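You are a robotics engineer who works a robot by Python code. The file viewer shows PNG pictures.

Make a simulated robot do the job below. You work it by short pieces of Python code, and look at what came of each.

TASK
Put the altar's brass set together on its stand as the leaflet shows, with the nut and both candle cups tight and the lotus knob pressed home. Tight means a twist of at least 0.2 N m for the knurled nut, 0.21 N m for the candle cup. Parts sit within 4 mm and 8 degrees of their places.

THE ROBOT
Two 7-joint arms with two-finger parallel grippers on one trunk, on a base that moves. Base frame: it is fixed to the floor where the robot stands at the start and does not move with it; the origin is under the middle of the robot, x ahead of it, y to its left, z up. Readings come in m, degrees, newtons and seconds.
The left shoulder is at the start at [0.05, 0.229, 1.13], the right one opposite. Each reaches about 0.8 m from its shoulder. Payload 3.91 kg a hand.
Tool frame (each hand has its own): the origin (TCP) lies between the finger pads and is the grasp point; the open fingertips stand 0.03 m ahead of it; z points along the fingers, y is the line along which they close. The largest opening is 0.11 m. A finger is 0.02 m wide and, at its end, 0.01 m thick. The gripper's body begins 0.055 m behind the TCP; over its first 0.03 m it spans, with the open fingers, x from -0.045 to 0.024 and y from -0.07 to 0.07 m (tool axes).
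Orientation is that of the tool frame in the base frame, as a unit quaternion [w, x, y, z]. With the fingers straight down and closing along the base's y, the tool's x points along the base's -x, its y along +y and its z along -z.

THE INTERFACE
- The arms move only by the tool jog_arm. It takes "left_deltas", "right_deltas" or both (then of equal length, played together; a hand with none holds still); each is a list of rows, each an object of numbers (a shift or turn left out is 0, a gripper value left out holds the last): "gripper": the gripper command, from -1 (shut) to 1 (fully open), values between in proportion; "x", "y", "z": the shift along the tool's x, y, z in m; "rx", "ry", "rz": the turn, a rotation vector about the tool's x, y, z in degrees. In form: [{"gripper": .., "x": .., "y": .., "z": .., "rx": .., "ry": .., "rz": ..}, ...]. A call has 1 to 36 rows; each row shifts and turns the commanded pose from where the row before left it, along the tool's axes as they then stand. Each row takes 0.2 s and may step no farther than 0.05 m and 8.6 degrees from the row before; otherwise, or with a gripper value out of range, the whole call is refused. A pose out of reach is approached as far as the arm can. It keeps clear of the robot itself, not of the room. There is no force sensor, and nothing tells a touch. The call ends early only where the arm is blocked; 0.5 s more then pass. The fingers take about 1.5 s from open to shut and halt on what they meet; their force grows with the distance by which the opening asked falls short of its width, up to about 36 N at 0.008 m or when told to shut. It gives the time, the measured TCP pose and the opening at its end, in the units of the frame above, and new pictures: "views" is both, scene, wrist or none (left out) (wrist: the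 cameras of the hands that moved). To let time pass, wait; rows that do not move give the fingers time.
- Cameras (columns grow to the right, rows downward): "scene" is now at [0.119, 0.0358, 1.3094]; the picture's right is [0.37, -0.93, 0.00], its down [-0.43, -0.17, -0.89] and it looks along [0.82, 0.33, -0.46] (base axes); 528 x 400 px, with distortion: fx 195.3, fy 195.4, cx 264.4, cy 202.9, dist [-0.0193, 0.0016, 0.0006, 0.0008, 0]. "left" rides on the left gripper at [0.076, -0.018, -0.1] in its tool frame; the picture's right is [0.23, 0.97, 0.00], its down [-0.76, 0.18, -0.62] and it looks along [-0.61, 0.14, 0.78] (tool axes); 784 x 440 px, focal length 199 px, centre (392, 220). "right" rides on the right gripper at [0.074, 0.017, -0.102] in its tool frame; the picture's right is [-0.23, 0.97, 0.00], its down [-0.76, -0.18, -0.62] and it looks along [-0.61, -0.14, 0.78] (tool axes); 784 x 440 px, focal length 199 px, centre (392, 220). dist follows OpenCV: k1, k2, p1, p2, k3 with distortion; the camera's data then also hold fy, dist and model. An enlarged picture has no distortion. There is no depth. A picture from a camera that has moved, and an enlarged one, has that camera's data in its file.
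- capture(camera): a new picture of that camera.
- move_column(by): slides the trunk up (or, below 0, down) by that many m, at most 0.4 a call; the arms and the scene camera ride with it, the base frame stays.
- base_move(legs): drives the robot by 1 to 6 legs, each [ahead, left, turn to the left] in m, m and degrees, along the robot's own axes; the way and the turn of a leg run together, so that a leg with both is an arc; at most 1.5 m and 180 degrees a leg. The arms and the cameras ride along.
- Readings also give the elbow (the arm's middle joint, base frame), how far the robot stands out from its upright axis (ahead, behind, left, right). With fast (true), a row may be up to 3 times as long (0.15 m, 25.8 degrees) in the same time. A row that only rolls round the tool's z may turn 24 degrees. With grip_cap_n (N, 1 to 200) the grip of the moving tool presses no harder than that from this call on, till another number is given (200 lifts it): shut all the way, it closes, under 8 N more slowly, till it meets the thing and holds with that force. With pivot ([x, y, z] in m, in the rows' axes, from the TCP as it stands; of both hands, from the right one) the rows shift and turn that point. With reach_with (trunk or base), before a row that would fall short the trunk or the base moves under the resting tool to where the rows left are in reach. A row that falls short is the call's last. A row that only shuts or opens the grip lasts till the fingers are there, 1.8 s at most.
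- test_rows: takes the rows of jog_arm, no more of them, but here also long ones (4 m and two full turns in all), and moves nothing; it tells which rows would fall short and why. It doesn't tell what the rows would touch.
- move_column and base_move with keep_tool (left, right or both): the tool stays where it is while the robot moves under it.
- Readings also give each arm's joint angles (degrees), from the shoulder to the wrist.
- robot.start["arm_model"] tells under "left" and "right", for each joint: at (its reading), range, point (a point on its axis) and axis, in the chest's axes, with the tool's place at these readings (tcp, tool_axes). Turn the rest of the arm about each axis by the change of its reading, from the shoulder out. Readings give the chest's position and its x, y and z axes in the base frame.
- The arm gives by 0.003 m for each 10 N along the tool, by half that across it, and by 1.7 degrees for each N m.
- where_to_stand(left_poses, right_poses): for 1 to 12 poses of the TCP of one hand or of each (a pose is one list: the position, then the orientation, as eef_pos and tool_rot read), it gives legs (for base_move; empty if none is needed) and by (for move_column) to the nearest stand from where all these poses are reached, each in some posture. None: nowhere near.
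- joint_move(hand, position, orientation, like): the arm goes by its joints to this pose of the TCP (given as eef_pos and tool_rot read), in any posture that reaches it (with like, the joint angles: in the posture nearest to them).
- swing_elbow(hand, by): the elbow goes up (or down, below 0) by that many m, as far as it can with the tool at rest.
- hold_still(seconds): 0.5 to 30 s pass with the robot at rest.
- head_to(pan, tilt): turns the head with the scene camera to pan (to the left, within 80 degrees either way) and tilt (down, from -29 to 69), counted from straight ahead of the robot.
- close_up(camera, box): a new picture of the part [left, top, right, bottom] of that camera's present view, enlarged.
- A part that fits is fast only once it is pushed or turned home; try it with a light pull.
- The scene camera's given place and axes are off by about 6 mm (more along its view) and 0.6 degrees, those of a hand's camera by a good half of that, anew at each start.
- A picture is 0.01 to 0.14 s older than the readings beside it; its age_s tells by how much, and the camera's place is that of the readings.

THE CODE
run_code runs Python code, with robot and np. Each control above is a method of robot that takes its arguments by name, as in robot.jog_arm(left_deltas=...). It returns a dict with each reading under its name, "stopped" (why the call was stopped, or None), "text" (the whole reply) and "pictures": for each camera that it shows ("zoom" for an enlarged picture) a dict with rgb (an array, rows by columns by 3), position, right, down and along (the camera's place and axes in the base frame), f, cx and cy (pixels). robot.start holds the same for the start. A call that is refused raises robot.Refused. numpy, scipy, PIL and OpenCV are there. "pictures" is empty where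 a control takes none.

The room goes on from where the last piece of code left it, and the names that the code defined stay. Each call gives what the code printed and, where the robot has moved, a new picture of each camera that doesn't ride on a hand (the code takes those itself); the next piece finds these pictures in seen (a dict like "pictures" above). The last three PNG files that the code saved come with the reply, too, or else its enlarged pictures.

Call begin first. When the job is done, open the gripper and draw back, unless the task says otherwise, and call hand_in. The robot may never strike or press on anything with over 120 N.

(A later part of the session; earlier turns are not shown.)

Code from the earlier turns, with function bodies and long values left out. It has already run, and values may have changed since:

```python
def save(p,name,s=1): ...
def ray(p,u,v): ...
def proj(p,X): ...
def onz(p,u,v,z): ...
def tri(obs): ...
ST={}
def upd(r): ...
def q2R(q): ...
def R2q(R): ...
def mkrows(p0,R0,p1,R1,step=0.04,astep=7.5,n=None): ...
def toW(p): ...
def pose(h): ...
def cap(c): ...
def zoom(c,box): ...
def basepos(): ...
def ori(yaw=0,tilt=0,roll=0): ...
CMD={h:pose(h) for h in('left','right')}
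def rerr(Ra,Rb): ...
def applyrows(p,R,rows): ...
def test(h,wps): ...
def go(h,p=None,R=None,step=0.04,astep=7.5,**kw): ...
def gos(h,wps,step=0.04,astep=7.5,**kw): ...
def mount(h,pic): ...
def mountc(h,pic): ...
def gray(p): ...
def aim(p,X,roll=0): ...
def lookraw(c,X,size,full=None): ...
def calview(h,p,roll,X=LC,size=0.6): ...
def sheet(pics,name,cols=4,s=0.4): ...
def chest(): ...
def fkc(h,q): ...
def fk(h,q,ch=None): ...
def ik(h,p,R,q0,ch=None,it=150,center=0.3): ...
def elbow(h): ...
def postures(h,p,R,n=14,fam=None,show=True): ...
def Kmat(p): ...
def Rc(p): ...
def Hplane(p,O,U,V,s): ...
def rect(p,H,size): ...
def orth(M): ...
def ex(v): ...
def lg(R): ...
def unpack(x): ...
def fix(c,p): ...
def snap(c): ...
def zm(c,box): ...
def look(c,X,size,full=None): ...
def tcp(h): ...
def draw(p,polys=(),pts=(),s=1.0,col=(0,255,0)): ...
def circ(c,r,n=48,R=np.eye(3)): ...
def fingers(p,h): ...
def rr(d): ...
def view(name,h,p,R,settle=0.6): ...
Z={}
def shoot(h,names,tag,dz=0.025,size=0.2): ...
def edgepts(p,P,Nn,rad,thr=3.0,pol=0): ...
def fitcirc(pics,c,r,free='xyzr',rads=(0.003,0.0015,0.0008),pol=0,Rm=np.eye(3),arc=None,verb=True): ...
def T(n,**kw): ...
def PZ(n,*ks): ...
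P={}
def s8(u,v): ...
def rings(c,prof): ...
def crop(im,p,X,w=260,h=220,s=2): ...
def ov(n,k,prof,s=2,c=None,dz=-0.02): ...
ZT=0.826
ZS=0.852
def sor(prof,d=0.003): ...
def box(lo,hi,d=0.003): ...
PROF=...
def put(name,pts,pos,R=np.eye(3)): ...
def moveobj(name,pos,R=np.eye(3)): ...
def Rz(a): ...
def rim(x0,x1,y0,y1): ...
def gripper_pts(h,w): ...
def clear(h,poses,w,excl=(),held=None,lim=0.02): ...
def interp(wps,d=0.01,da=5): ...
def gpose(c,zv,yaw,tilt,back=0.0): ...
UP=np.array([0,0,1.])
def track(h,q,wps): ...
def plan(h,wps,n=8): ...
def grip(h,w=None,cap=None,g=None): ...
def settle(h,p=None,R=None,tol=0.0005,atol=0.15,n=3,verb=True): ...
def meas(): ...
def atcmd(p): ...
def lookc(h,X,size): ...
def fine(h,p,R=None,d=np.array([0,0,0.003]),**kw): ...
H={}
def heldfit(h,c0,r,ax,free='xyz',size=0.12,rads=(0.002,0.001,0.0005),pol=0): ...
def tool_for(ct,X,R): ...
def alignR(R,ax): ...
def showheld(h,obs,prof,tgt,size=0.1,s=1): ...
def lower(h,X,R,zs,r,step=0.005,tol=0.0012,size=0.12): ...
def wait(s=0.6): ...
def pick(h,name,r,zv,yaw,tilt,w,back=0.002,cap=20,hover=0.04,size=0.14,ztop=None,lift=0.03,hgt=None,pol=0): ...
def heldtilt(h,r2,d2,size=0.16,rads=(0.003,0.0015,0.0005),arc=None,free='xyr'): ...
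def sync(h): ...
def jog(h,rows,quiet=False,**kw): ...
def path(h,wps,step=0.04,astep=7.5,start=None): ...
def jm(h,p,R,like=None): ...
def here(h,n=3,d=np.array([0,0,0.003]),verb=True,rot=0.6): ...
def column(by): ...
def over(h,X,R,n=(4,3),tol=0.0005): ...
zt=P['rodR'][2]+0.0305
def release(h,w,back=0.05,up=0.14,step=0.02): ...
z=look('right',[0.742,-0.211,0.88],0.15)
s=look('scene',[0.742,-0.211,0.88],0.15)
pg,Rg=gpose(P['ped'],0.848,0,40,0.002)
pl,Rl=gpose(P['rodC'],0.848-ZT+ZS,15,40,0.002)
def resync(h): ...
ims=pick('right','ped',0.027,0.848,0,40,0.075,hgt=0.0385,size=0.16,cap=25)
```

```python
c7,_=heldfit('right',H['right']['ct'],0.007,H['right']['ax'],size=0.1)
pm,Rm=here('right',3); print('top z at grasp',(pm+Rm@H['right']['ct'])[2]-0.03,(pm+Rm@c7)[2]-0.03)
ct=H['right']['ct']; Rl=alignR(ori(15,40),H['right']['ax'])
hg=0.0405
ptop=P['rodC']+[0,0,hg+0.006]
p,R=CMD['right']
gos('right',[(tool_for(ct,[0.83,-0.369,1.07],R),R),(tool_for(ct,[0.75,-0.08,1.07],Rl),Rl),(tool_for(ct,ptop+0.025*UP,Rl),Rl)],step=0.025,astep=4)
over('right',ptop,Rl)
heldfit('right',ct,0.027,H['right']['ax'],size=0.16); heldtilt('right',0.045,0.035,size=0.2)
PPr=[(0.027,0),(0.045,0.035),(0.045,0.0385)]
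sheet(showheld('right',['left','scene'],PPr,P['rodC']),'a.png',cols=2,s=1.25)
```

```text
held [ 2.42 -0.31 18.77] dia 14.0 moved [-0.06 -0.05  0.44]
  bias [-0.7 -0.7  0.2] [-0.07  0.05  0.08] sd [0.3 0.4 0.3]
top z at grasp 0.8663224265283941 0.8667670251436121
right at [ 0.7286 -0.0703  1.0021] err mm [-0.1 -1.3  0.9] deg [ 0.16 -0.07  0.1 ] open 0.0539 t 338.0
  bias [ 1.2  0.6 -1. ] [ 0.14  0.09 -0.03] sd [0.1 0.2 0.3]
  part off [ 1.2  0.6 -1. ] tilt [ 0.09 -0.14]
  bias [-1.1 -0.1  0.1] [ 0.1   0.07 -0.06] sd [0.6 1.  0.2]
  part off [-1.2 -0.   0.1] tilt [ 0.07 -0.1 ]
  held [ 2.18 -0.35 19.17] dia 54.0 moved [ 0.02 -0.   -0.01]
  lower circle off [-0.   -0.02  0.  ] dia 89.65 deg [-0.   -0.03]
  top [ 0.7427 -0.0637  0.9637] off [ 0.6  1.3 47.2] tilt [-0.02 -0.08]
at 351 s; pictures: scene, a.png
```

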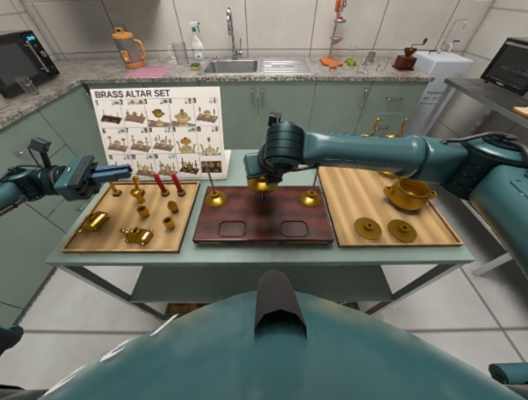

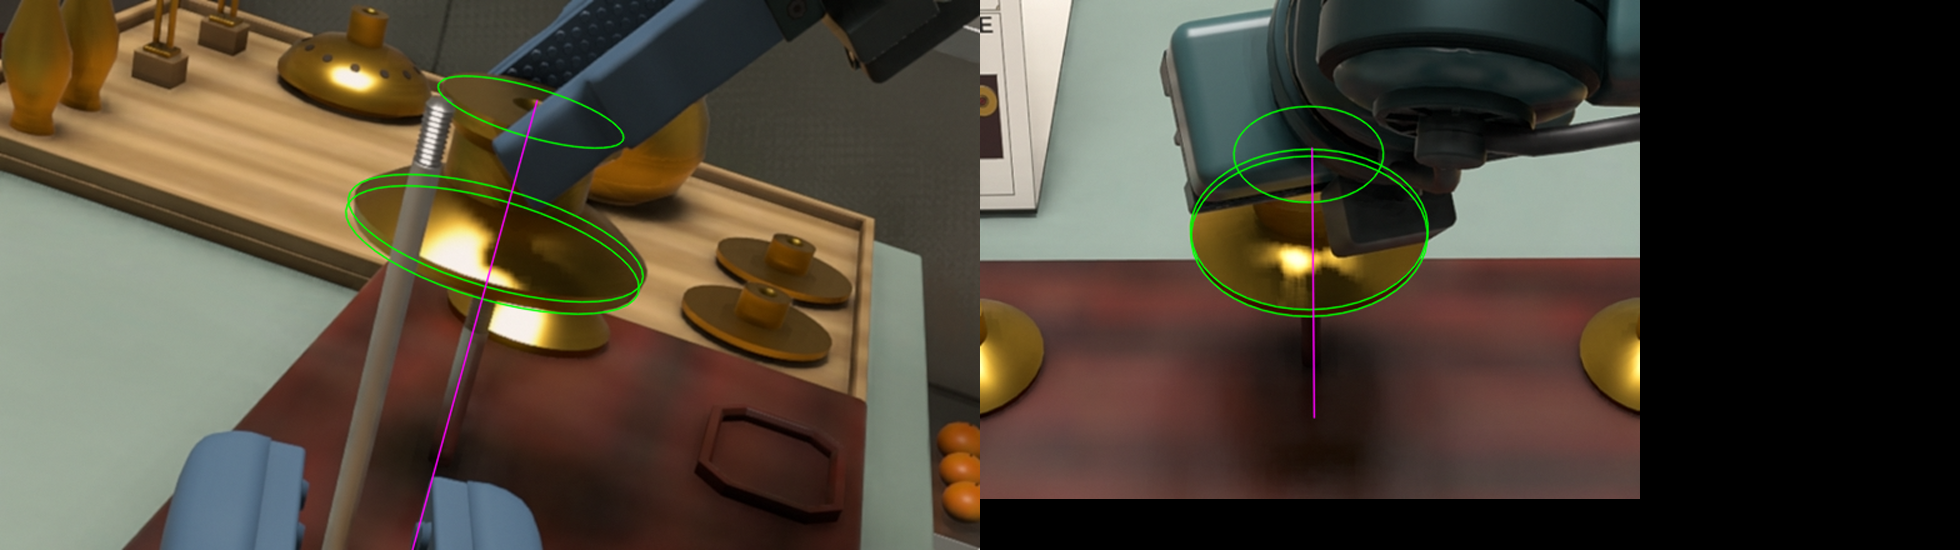

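```python
zt=P['rodC'][2]+hg
ims=lower('right',P['rodC'],Rl,[zt-0.004,zt-0.015,zt-0.04,ZS+hg+0.004,ZS+hg+0.001,ZS+hg-0.001],0.027,size=0.16)
t,R=tcp('right'); ok=(t+R@ct)[2]<ZS+hg+0.0025
print(ok)
if ok:
    release('right',0.075); moveobj('ped',[P['rodC'][0],P['rodC'][1],ZS])
z=look('right',[0.742,-0.065,0.88],0.15); s=look('scene',[0.742,-0.065,0.88],0.15)
c,r=fitcirc([z,s],[0.742,-0.065,0.892],0.027,free='xyzr')
sheet(ims[-1:]+[z,look('left',[0.742,-0.065,0.87],0.15),s],'a.png',cols=2,s=1)
```

```text
right at [ 0.7294 -0.069   0.9666] err mm [0.7 0.  0.4] deg [0.16 0.07 0.08] open 0.0539 t 351.4
  held [ 2.18 -0.35 19.17] dia 54.0 moved [ 0.02 -0.   -0.01]
  top [ 0.7428 -0.065   0.9534] off [ 0.8 -0.   0.4]
right at [ 0.729  -0.0681  0.9566] err mm [0.4 0.8 1.4] deg [0.16 0.07 0.08] open 0.0539 t 352.8
  held [ 2.16 -0.36 19.21] dia 54.0 moved [ 0.02  0.   -0.06]
  top [ 0.742  -0.0643  0.9432] off [-0.1  0.7  1.2]
right at [ 0.7293 -0.0682  0.9309] err mm [0.6 0.8 0.7] deg [0.16 0.07 0.08] open 0.0539 t 354.7
  held [ 1.97 -0.4  19.4 ] dia 54.0 moved [-0.01  0.04 -0.33]
  top [ 0.7424 -0.0646  0.9171] off [0.4 0.3 0.1]
right at [ 0.7294 -0.0692  0.9097] err mm [ 0.8 -0.2 -0.1] deg [0.16 0.07 0.08] open 0.0539 t 356.6
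  held [ 1.97 -0.4  19.39] dia 54.0 moved [-0.01  0.04 -0.31]
  top [ 0.7428 -0.0652  0.8961] off [ 0.7 -0.2 -0.4]
right at [ 0.7294 -0.0683  0.907 ] err mm [0.7 0.6 0.2] deg [0.16 0.07 0.08] open 0.0539 t 357.6
  held [ 1.97 -0.4  19.39] dia 54.0 moved [-0.01  0.04 -0.31]
  top [ 0.7425 -0.0647  0.8938] off [0.4 0.3 0.3]
right at [ 0.7278 -0.0683  0.9072] err mm [-0.8  0.7  2.4] deg [ 0.16 -0.03  0.07] open 0.0539 t 358.7
  held [ 2.14 -0.36 19.18] dia 54.0 moved [-0.01 -0.01 -0.05]
  top [ 0.7417 -0.0639  0.8933] off [-0.4  1.   1.8]
True
right opening 0.0746 None
right at [ 0.6981 -0.0767  1.0872] err mm [0.5 0.8 4.2] deg [ 0.05 -0.03  0.03] open 0.0746 t 363.1
circ [ 0.7418 -0.0644  0.8934] dia 54.0 med 0.12 n 141
at 364 s; pictures: scene, a.png
```

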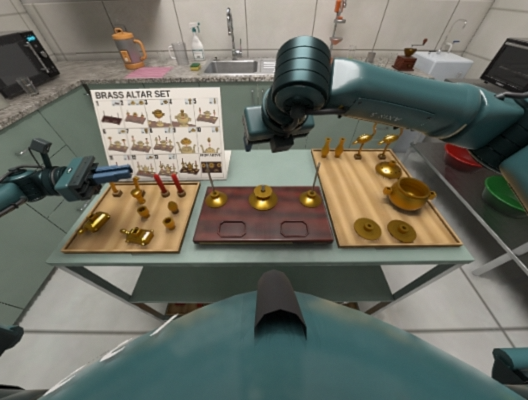

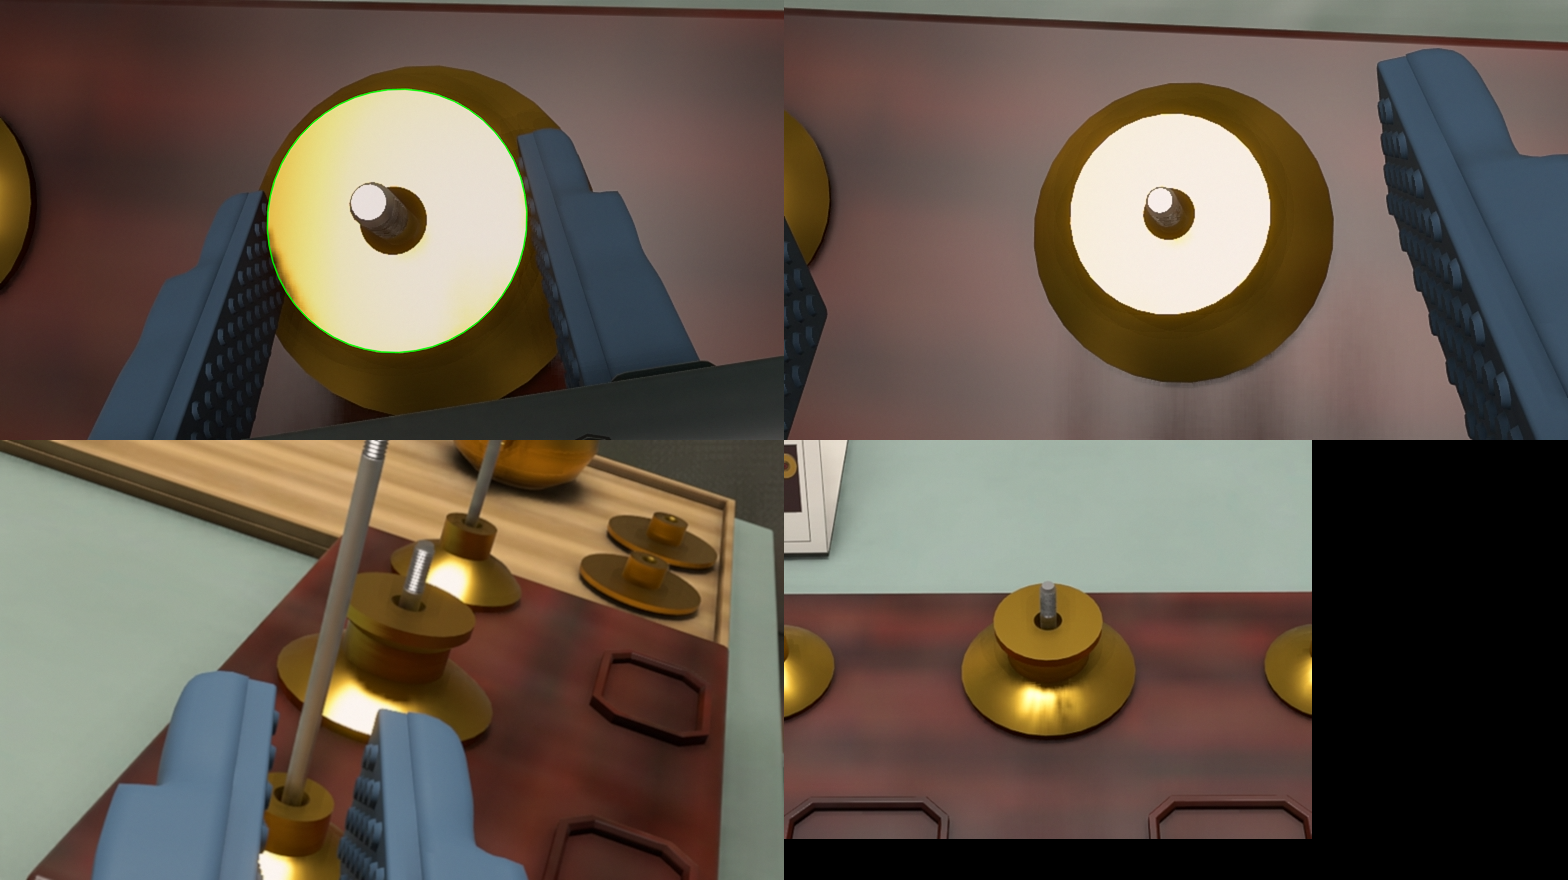

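```python
go('right',(0.68,-0.40,1.08),ori(0,40)); resync('right'); grip('right',0.11)
cb=np.array([0.7524,-0.5207,0.8942])
pg,Rg=gpose(cb,0.884,10,33,0.002)
go('right',pg+0.09*UP+[-0.02,0,0],Rg); wait(); zb1=look('right',cb,0.2)
go('right',pg+0.04*UP,Rg); wait(); zb2=look('right',cb,0.2)
c,r=fitcirc([zb1,zb2,Z['bowl']['r5']],cb,0.051); ci,ri=fitcirc([zb1,zb2,Z['bowl']['r5']],c,0.043)
ch,rh=fitcirc([zb1,zb2,Z['bowl']['r3'],Z['bowl']['r5']],[0.7522,-0.5209,0.8305],0.0045,rads=(0.0015,0.0008))
BP=[(r,c[2]),(r,c[2]-0.004),(0.048,c[2]-0.009),(0.054,c[2]-0.02),(0.057,c[2]-0.035),(0.025,ZT)]
l=look('left',cb-[0,0,0.03],0.15); s=look('scene',cb-[0,0,0.03],0.15)
save(draw(l,rings(c,BP),s=2.4)[150:900,500:1400],'a.png'); sheet([draw(zb1,[circ(c,r),circ(ch,rh)]),draw(zb2,[circ(c,r),circ(ch,rh)])],'b.png',cols=2,s=1)
```

```text
right at [ 0.6791 -0.4019  1.0788] err mm [-0.9 -1.9 -1.2] deg [ 0.12 -0.22  0.26] open 0.0746 t 365.9
right jm [ 0.6793 -0.4006  1.09  ] [-0.7 -0.6  0. ] [ 0.01 -0.21  0.22] [86.4, 78.8, -69.8, 125.0, -110.0, 75.9, 47.0] None t 366.5
right opening 0.1098 None
right at [ 0.7228 -0.5217  1.0033] err mm [ 0.2  0.8 -1.3] deg [ 0.01 -0.21 -0.01] open 0.1098 t 368.9
right at [ 0.7433 -0.5205  0.9518] err mm [ 0.7  1.9 -2.8] deg [-0.04 -0.1   0.21] open 0.1098 t 370.3
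circ [ 0.7532 -0.5217  0.893 ] dia 101.3 med 0.2 n 42
circ [ 0.7544 -0.5219  0.89  ] dia 87.5 med 0.23 n 114
circ [ 0.7519 -0.5204  0.831 ] dia 8.5 med 0.19 n 155
at 371 s; pictures: scene, a.png, b.png
```

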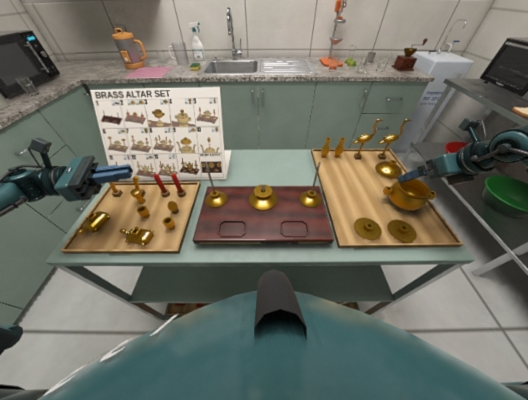

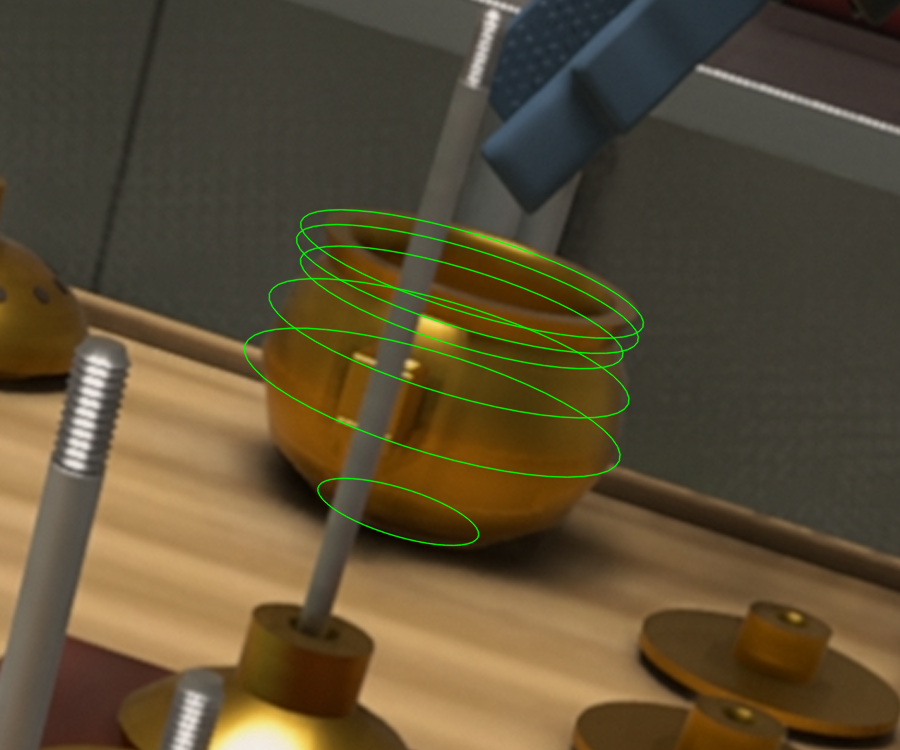

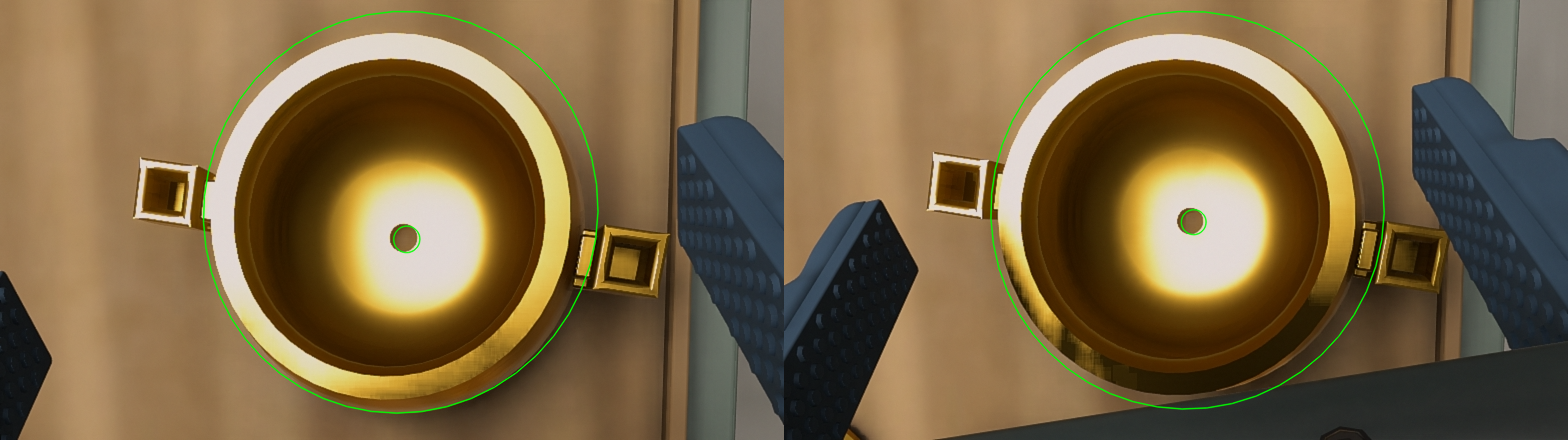

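```python
pics=[zb1,zb2,Z['bowl']['r5'],Z['bowl']['r1'],Z['bowl']['r3']]
c,r=fitcirc(pics,[0.7522,-0.5205,0.892],0.046); ci,ri=fitcirc(pics,c,0.040)
for z in (zb1,zb2):
    a,_=fitcirc([z],c,r,free='xy'); b,_=fitcirc([z],[a[0],a[1],0.831],0.0045,free='xyr',rads=(0.0015,0.0006)); print(b-a)
BP=[(r,c[2]),(r,c[2]-0.003),(0.044,c[2]-0.008),(0.051,c[2]-0.02),(0.054,c[2]-0.035),(0.03,ZT)]
save(draw(l,rings(c+[-0.003,0,0],BP),s=2.4)[150:900,500:1400],'a.png'); save(draw(s,rings(c,BP),s=3)[300:900,400:1200],'b.png')
```

```text
circ [ 0.752  -0.5196  0.8963] dia 91.3 med 0.16 n 236
circ [ 0.7521 -0.5197  0.8965] dia 78.9 med 0.14 n 251
circ [ 0.7521 -0.5196  0.8963] dia 91.3 med 0.03 n 70
circ [ 0.7524 -0.5193  0.831 ] dia 9.0 med 0.02 n 72
[ 0.0003  0.0003 -0.0653]
circ [ 0.7522 -0.5193  0.8963] dia 91.3 med 0.34 n 70
circ [ 0.7523 -0.5192  0.831 ] dia 9.0 med 0.03 n 72
[ 0.0001  0.0001 -0.0653]
at 371 s; pictures: a.png, b.png
```

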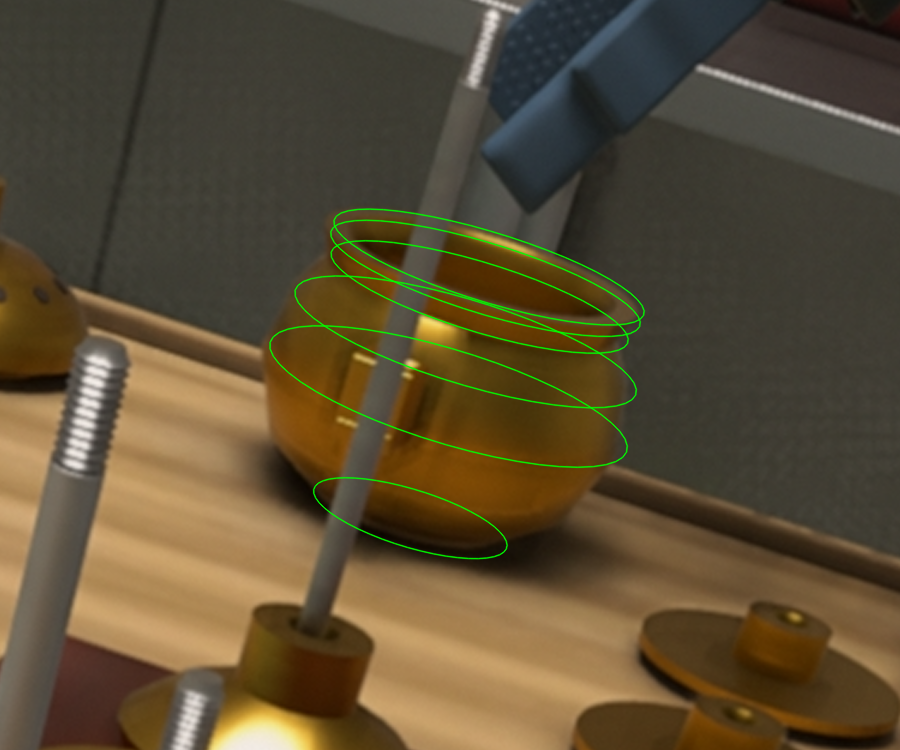

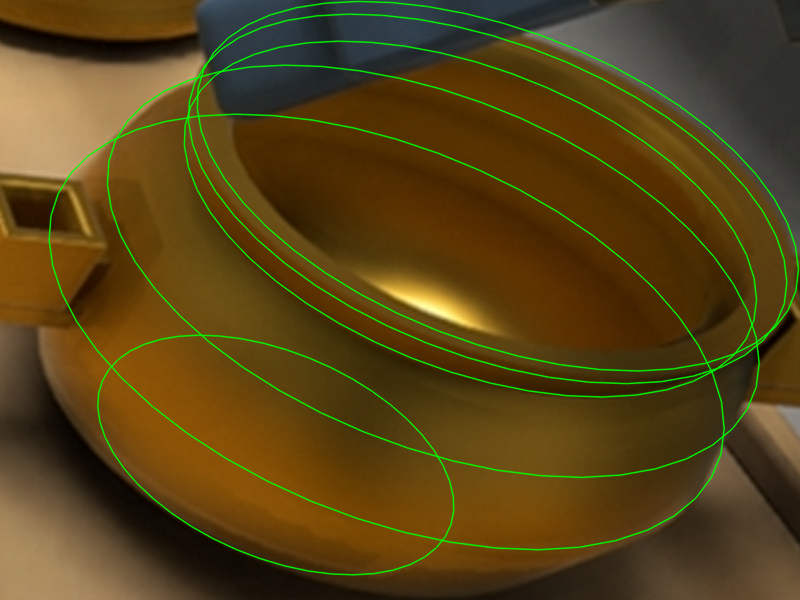

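```python
a=onz(zb1,166,191,0.8783); b=onz(zb1,634,260,0.8783); print(a,b,np.degrees(np.arctan2(*(a-b)[[1,0]])))
PROF['bowl']=[(0.025,0),(0.045,0.012),(0.054,0.028),(0.054,0.040),(0.050,0.050),(0.043,0.062),(0.0457,0.066),(0.0457,0.0703),(0.0395,0.0703),(0.0395,0.06),(0.048,0.035),(0.038,0.013),(0.005,0.005)]
P['bowl']=np.array([0.7522,-0.5195,0.8963])
put('bowl',np.vstack([sor(PROF['bowl']),box([-.009,.05,.032],[.009,.073,.0525]),box([-.009,-.073,.032],[.009,-.05,.0525])]),[0.7522,-0.5195,ZT],Rz(-9.45))
pg,Rg=gpose(P['bowl'],0.8865,10,33,0.0035)
print(clear('right',[(pg,Rg)],0.11))
ims=pick('right','bowl',0.04565,0.8865,10,33,0.11,back=0.0035,hgt=0.0703,size=0.2,cap=32,lift=0.02,hover=0.03)
ims.append(heldtilt('right',0.0045,0.0653,size=0.12,rads=(0.003,0.001,0.0005)))
sheet(ims,'a.png',cols=2,s=1)
```

```text
[ 0.7635 -0.456   0.8783] [ 0.7418 -0.5838  0.8783] 80.34513772740664
{'fing-bowl': np.float64(9.4)}
right at [ 0.741  -0.5215  0.9453] err mm [ 0.1 -0.  -1.8] deg [ 0.01 -0.21 -0.01] open 0.1098 t 371.4
circ [ 0.7519 -0.5214  0.8963] dia 91.3 med 0.28 n 64
circ [ 0.7517 -0.52    0.8961] dia 91.3 med 0.03 n 66
right at [ 0.7402 -0.5233  0.9165] err mm [-0.3 -1.2 -0.4] deg [ 0.01 -0.21 -0.01] open 0.1098 t 374.3
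  held [-1.97 -0.48 23.79] dia 91.3 moved [-0.13 -0.91 -1.02]
right opening 0.0887 None
  held [-3.6  -0.89 27.27] dia 91.3 moved [ 0.46  0.5  -3.81]
right at [ 0.7405 -0.5212  0.9364] err mm [ 0.   0.8 -0.5] deg [ 0.03  0.04 -0.02] open 0.0886 t 377.9
  held [-3.42 -0.64 28.4 ] dia 91.3 moved [ 0.8  -0.12 -0.85]
  lower circle off [2.41 0.2  0.  ] dia 9.33 deg [2.12 0.18]
at 379 s; pictures: scene, a.png
```

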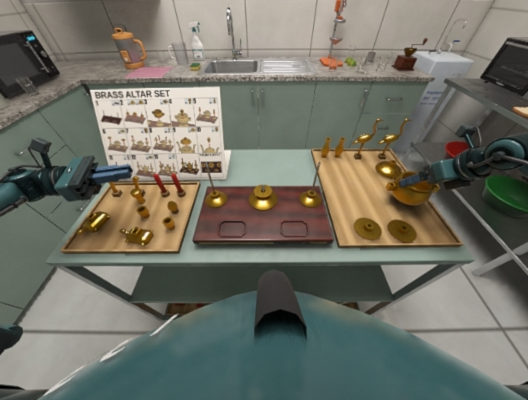

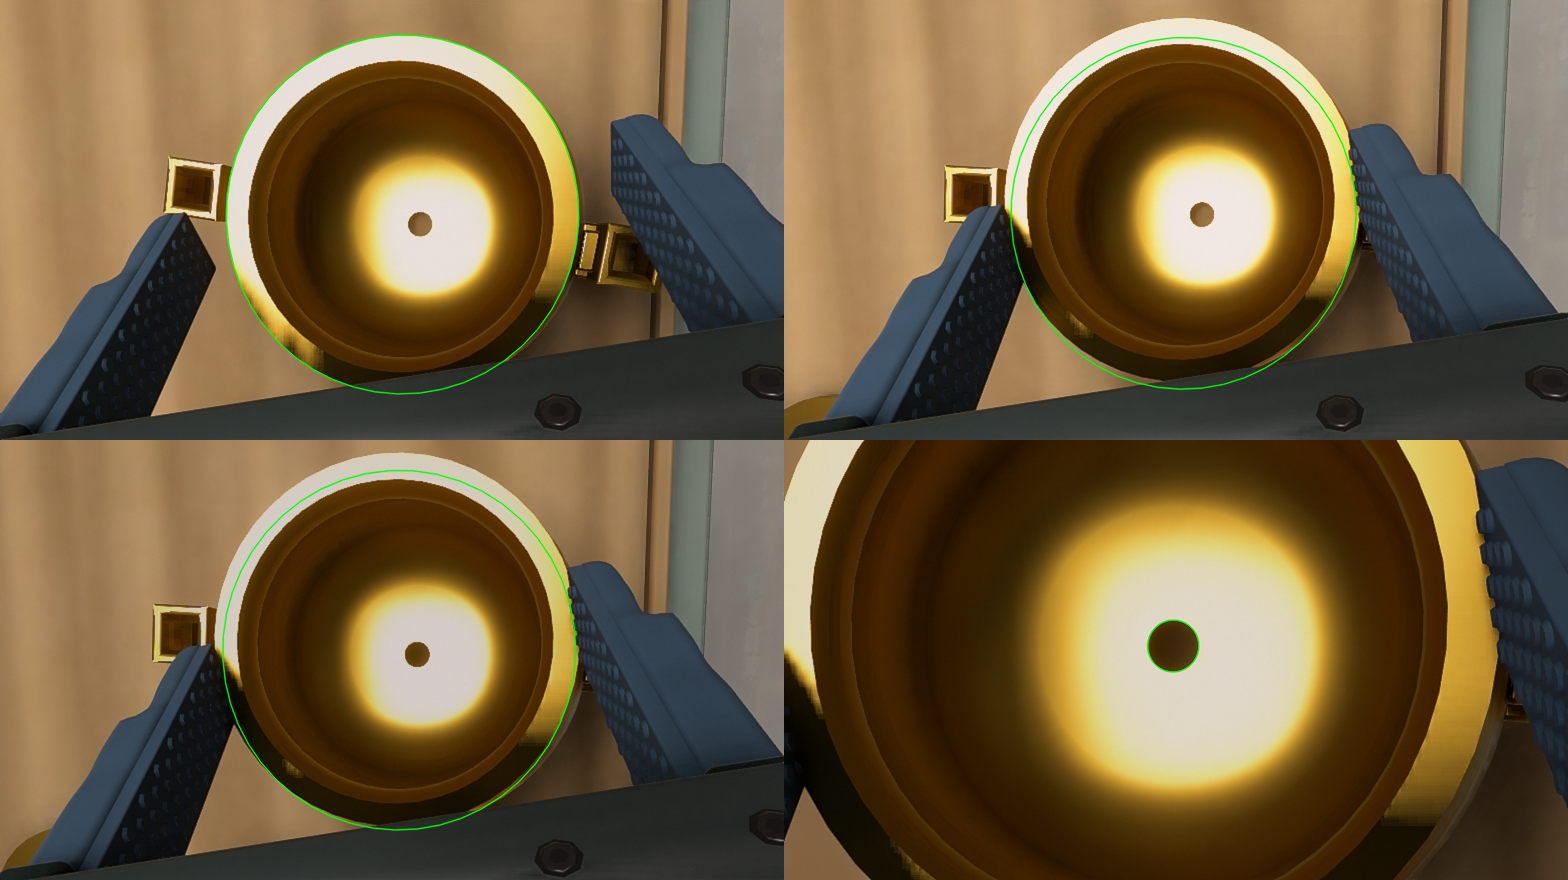

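```python
h='right'; ax=H[h]['ax']; t,R=tcp(h)
c0=np.array([-1.97,-0.48,23.79])/1000+R.T@(0.004*np.array([np.cos(0.17),np.sin(0.17),0]))
ct,im=heldfit(h,c0,0.03945,ax,size=0.2,rads=(0.003,0.0015,0.0005))
ct2,im2=heldfit(h,ct,0.04565,ax,size=0.2,rads=(0.0015,0.0005))
H[h]['ct']=ct2
im3=heldtilt(h,0.0045,0.0653,size=0.12,rads=(0.003,0.001,0.0005))
print('lip contact in tool frame',(ct2-ax*0.002)*1000)
l=look('left',t+R@ct-0.02*UP,0.15); s=look('scene',t+R@ct-0.02*UP,0.15)
sheet([im2,im3,draw(l,s=2.4)[200:800,500:1284],draw(s,s=2.4)[200:800,240:1024]],'a.png',cols=2,s=1)
```

```text
held [ 1.42 -0.08 25.02] dia 78.9 moved [-0.42 -0.47  0.82]
  held [ 1.18 -0.12 25.75] dia 91.3 moved [ 0.19  0.07 -0.74]
  lower circle off [-0.2  -0.23  0.  ] dia 9.14 deg [-0.17 -0.2 ]
lip contact in tool frame [ 0.0861 -0.1208 27.4236]
at 379 s; pictures: a.png
```

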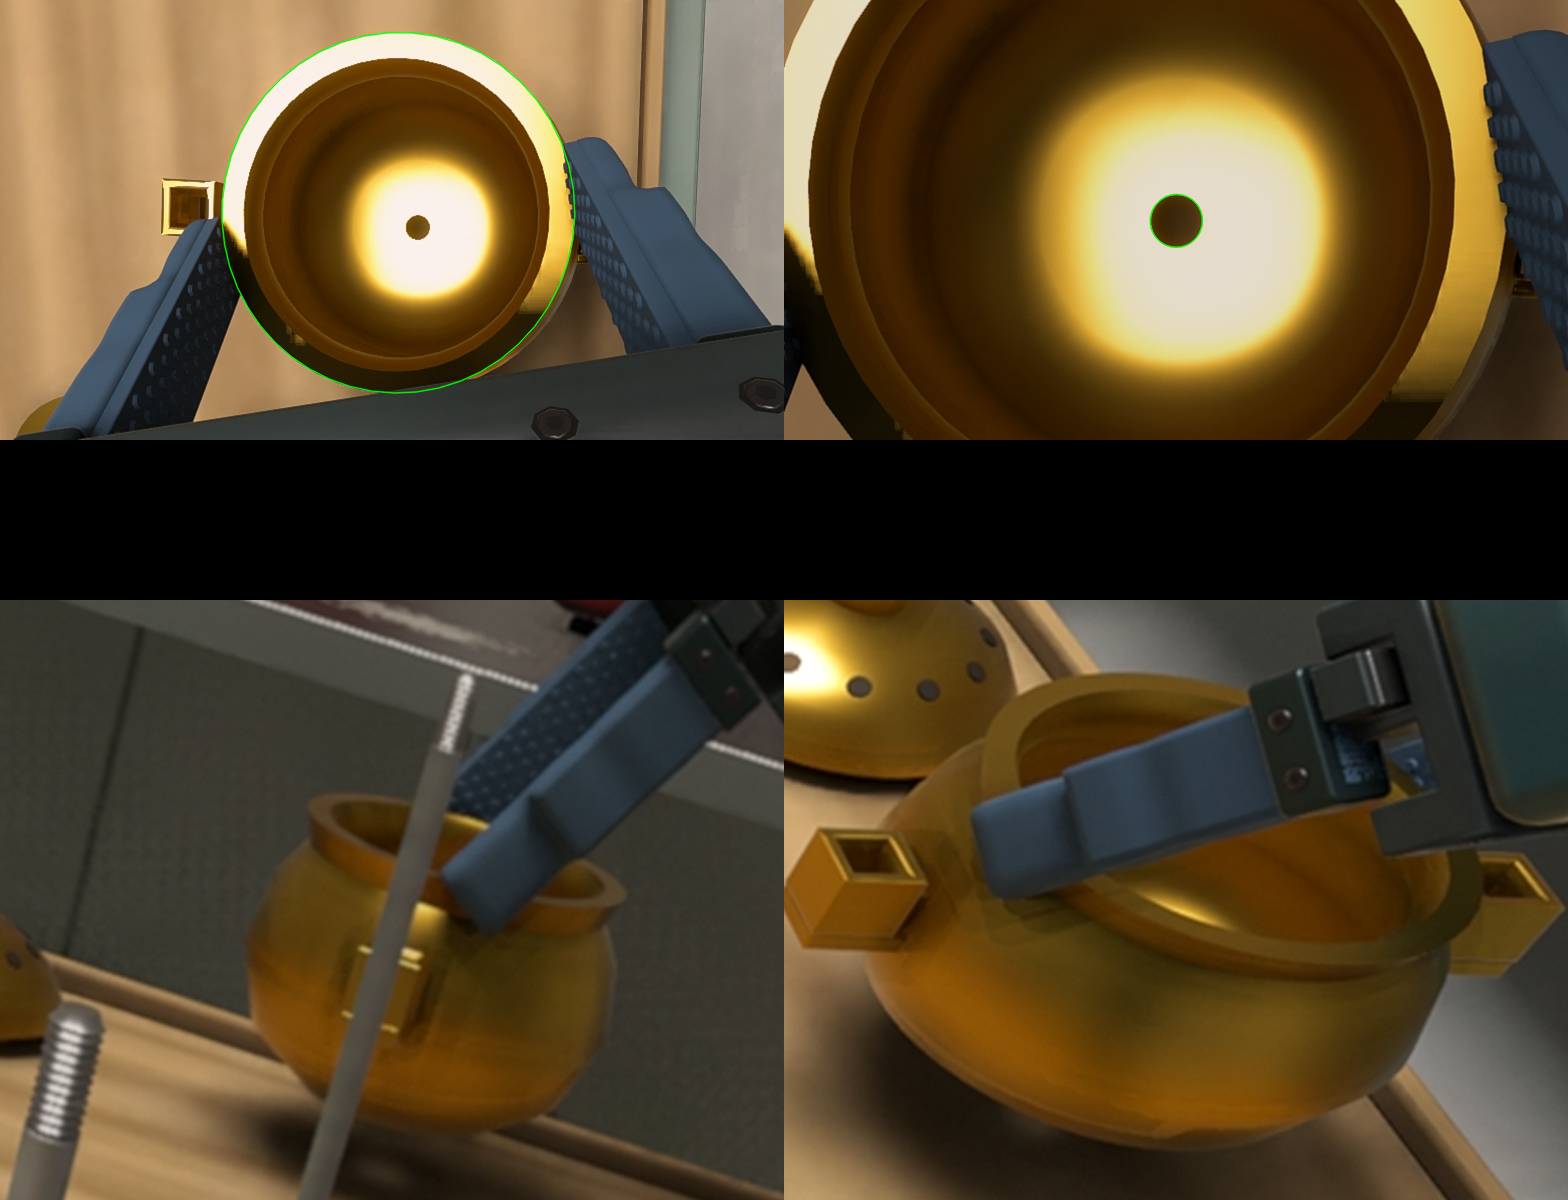

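```python
p,R=CMD['right']
go('right',p-0.018*UP,step=0.004); wait(); t,Rm=tcp('right'); print('rim',t+Rm@ct2)
go('right',p-0.0205*UP,step=0.003); wait(); t,Rm=tcp('right'); print('rim',t+Rm@ct2)
grip('right',0.11); wait()
go('right',p+0.03*UP,step=0.01); wait()
z=look('right',P['bowl']+[0.004,0,0],0.2); c,r=fitcirc([z],P['bowl']+[0.004,0,0],0.04565,free='xy'); P['bowl']=c
pg,Rg=gpose(P['bowl'],0.8868,10,8,0.009)
go('right',pg+0.08*UP,Rg); resync('right'); wait()
z2=look('right',P['bowl'],0.2); c,r=fitcirc([z2],P['bowl'],0.04565,free='xy')
sheet([draw(z,[circ(P['bowl'],r)]),draw(z2,[circ(c,r)])],'a.png',cols=2,s=1)
pl,Rl=gpose(P['rodC'],0.8868-ZT+0.893,20,8,0.009)
print(test('right',[(pg,Rg),(pg+0.19*UP,Rg),(pl+0.125*UP,Rl),(pl,Rl)]))
```

```text
right at [ 0.7394 -0.5216  0.919 ] err mm [-1.1  0.4  0.1] deg [-0.09 -0.06 -0.06] open 0.0886 t 380.5
rim [ 0.7539 -0.52    0.8972]
right at [ 0.7404 -0.5234  0.9163] err mm [-0.1 -1.4 -0.1] deg [-0.09 -0.06 -0.06] open 0.0886 t 381.7
rim [ 0.7556 -0.5197  0.8954]
right opening 0.1099 None
right at [ 0.7397 -0.521   0.9665] err mm [-0.8  1.  -0.4] deg [-0.09 -0.06 -0.06] open 0.1099 t 385.9
circ [ 0.7548 -0.5193  0.8963] dia 91.3 med 0.07 n 72
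right at [ 0.7506 -0.5201  0.9979] err mm [-1.  -0.3  0. ] deg [ 0.08 -0.14  0.11] open 0.1099 t 387.9
right jm [ 0.7502 -0.5215  1.0092] [-1.4 -1.6  1.3] [-0.02 -0.25 -0.13] [82.6, 61.5, -72.4, 73.9, -96.7, 91.4, 1.3] None t 388.7
circ [ 0.7545 -0.521   0.8963] dia 91.3 med 0.09 n 72
every row is in reach
at 389 s; pictures: scene, a.png
```

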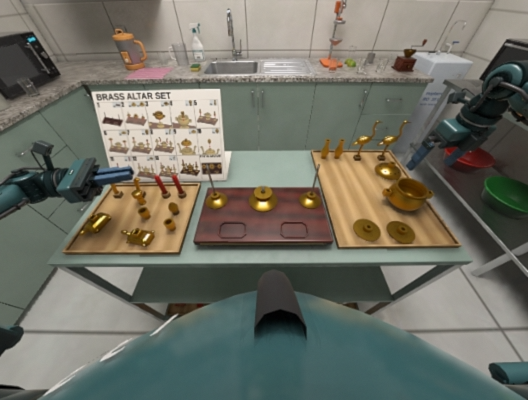

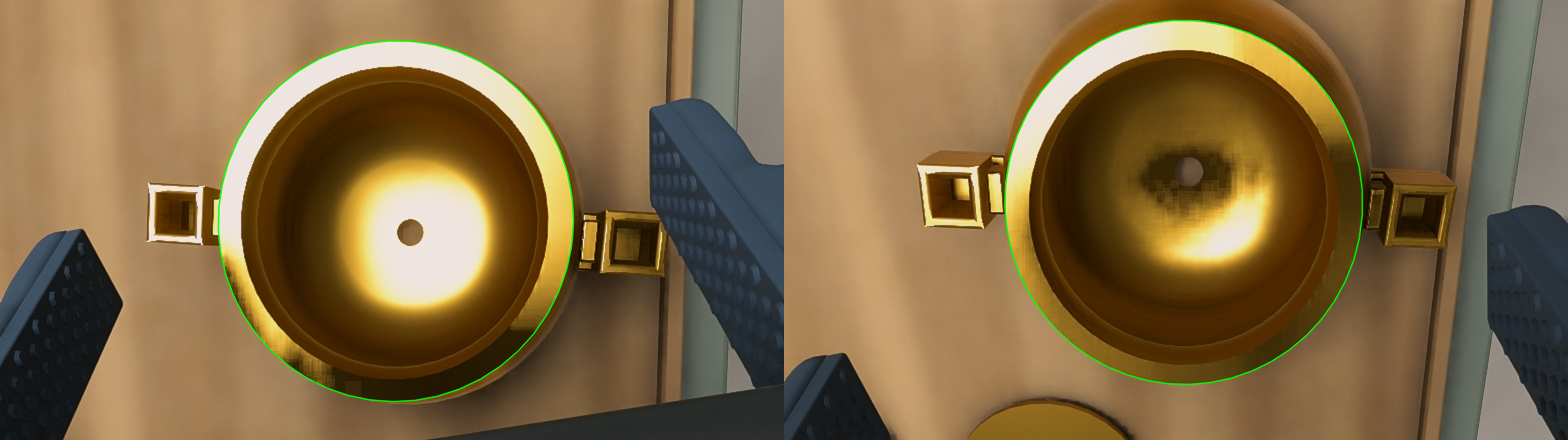

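```python
a=onz(z,175,213,0.8783); b=onz(z,633,243,0.8783); yb=np.degrees(np.arctan2(*(a-b)[[1,0]])); print(a,b,yb)
ims=pick('right','bowl',0.04565,0.8868,yb-90+15,8,0.11,back=0.009,hgt=0.0703,size=0.2,cap=32,lift=0.02,hover=0.03)
ims.append(heldtilt('right',0.0045,0.0653,size=0.12,rads=(0.003,0.001,0.0005)))
sheet(ims,'a.png',cols=2,s=1)
```

```text
[ 0.7605 -0.4547  0.8783] [ 0.7496 -0.5829  0.8783] 85.1385273548788
right at [ 0.7512 -0.5189  0.9471] err mm [-0.4  1.  -0.8] deg [ 0.07 -0.14  0.08] open 0.1099 t 390.3
circ [ 0.7548 -0.5211  0.8963] dia 91.3 med 0.09 n 72
circ [ 0.755  -0.5208  0.8963] dia 91.3 med 0.04 n 72
right at [ 0.7531 -0.5213  0.9173] err mm [ 1.3  0.1 -0.6] deg [ 0.08 -0.14 -0.03] open 0.1099 t 393.2
  held [ 0.01 -0.64 22.41] dia 91.3 moved [ 0.46  1.23 -1.6 ]
right opening 0.0885 None
  held [ 0.03 -0.23 22.49] dia 91.3 moved [ 0.1  -0.4  -0.07]
right at [ 0.7513 -0.5221  0.9374] err mm [-0.5 -0.7 -0.5] deg [-0.02  0.21  0.08] open 0.0885 t 396.8
  held [ 0.02 -0.21 22.5 ] dia 91.3 moved [-0.01 -0.02 -0.01]
  lower circle off [-0.67  0.07  0.  ] dia 8.59 deg [-0.59  0.06]
at 397 s; pictures: scene, a.png
```

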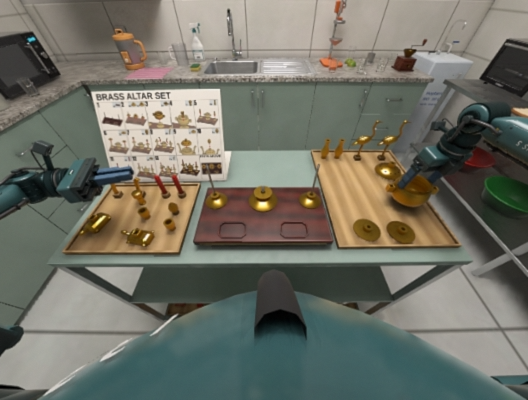

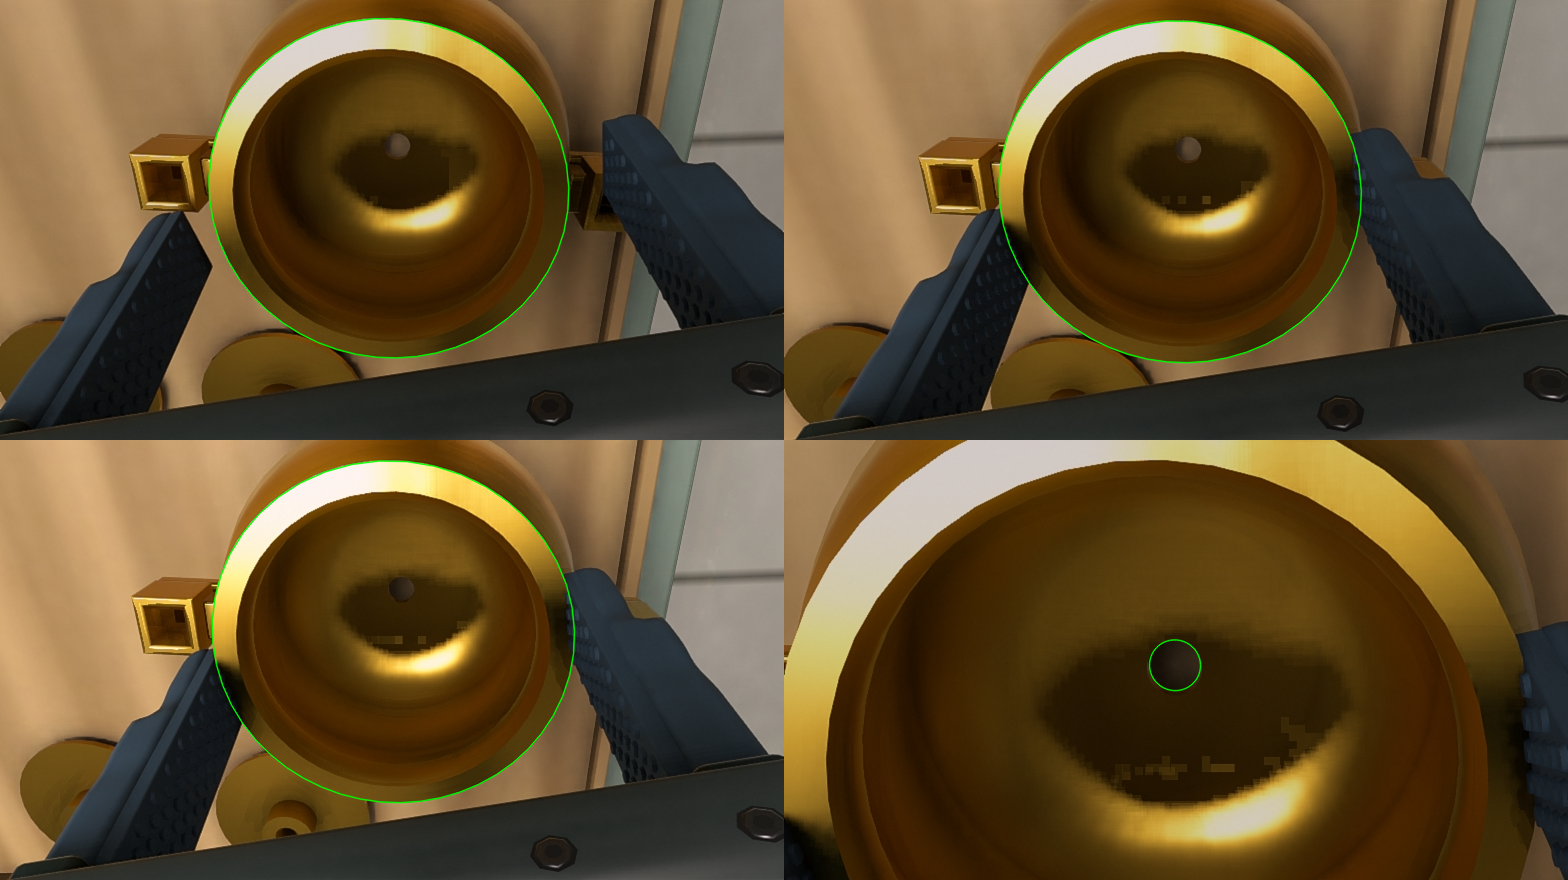

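```python
ct=H['right']['ct']; Rl=alignR(ori(14.8,8),H['right']['ax']); hg=0.0703
ptop=P['rodC']+[0,0,hg+0.004]
p,R=CMD['right']
gos('right',[(tool_for(ct,[0.75,-0.52,1.09],R),R),(tool_for(ct,[0.742,-0.066,1.09],Rl),Rl),(tool_for(ct,ptop+0.02*UP,Rl),Rl)],step=0.016,astep=3)
heldfit('right',ct,0.04565,H['right']['ax'],size=0.2)
over('right',ptop,Rl)
im=heldtilt('right',0.0045,0.0653,size=0.05,rads=(0.002,0.001,0.0005))
z=look('right',P['rodC'],0.05); t,R=z['tcp']
BPr=[(0.04565,0),(0.054,0.04),(0.025,0.0703)]
sheet([draw(z,[(circ(P['rodC'],0.003),(255,0,255)),circ(t+R@(ct-H['right']['ax']*0.0653),0.0045)],s=2)[220:660,392:1176],z]+showheld('right',['left','scene'],BPr,P['rodC']),'a.png',cols=2,s=1.2)
```

```text
right at [ 0.7384 -0.0658  1.0323] err mm [-0.6  0.1 -0.7] deg [-0.11 -0.2  -0.2 ] open 0.0885 t 407.5
  held [ 0.06 -0.18 22.47] dia 91.3 moved [ 0.04 -0.02  0.03]
  bias [ 1.  -0.4 -0.1] [-0.25 -0.25 -0.24] sd [0.3 0.5 0.4]
  part off [ 1.1 -0.5 -0.1] tilt [-0.25  0.25]
  bias [ 0.8 -0.8  0.1] [0.09 0.43 0.05] sd [0.1 0.  0.2]
  part off [ 0.7 -0.8  0.1] tilt [ 0.43 -0.09]
  lower circle off [-0.65  0.07  0.  ] dia 8.53 deg [-0.57  0.06]
  top [ 0.7411 -0.0652  0.9899] off [-1.  -0.3 73.4] tilt [-0.06 -0.04]
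at 420 s; pictures: scene, a.png
```

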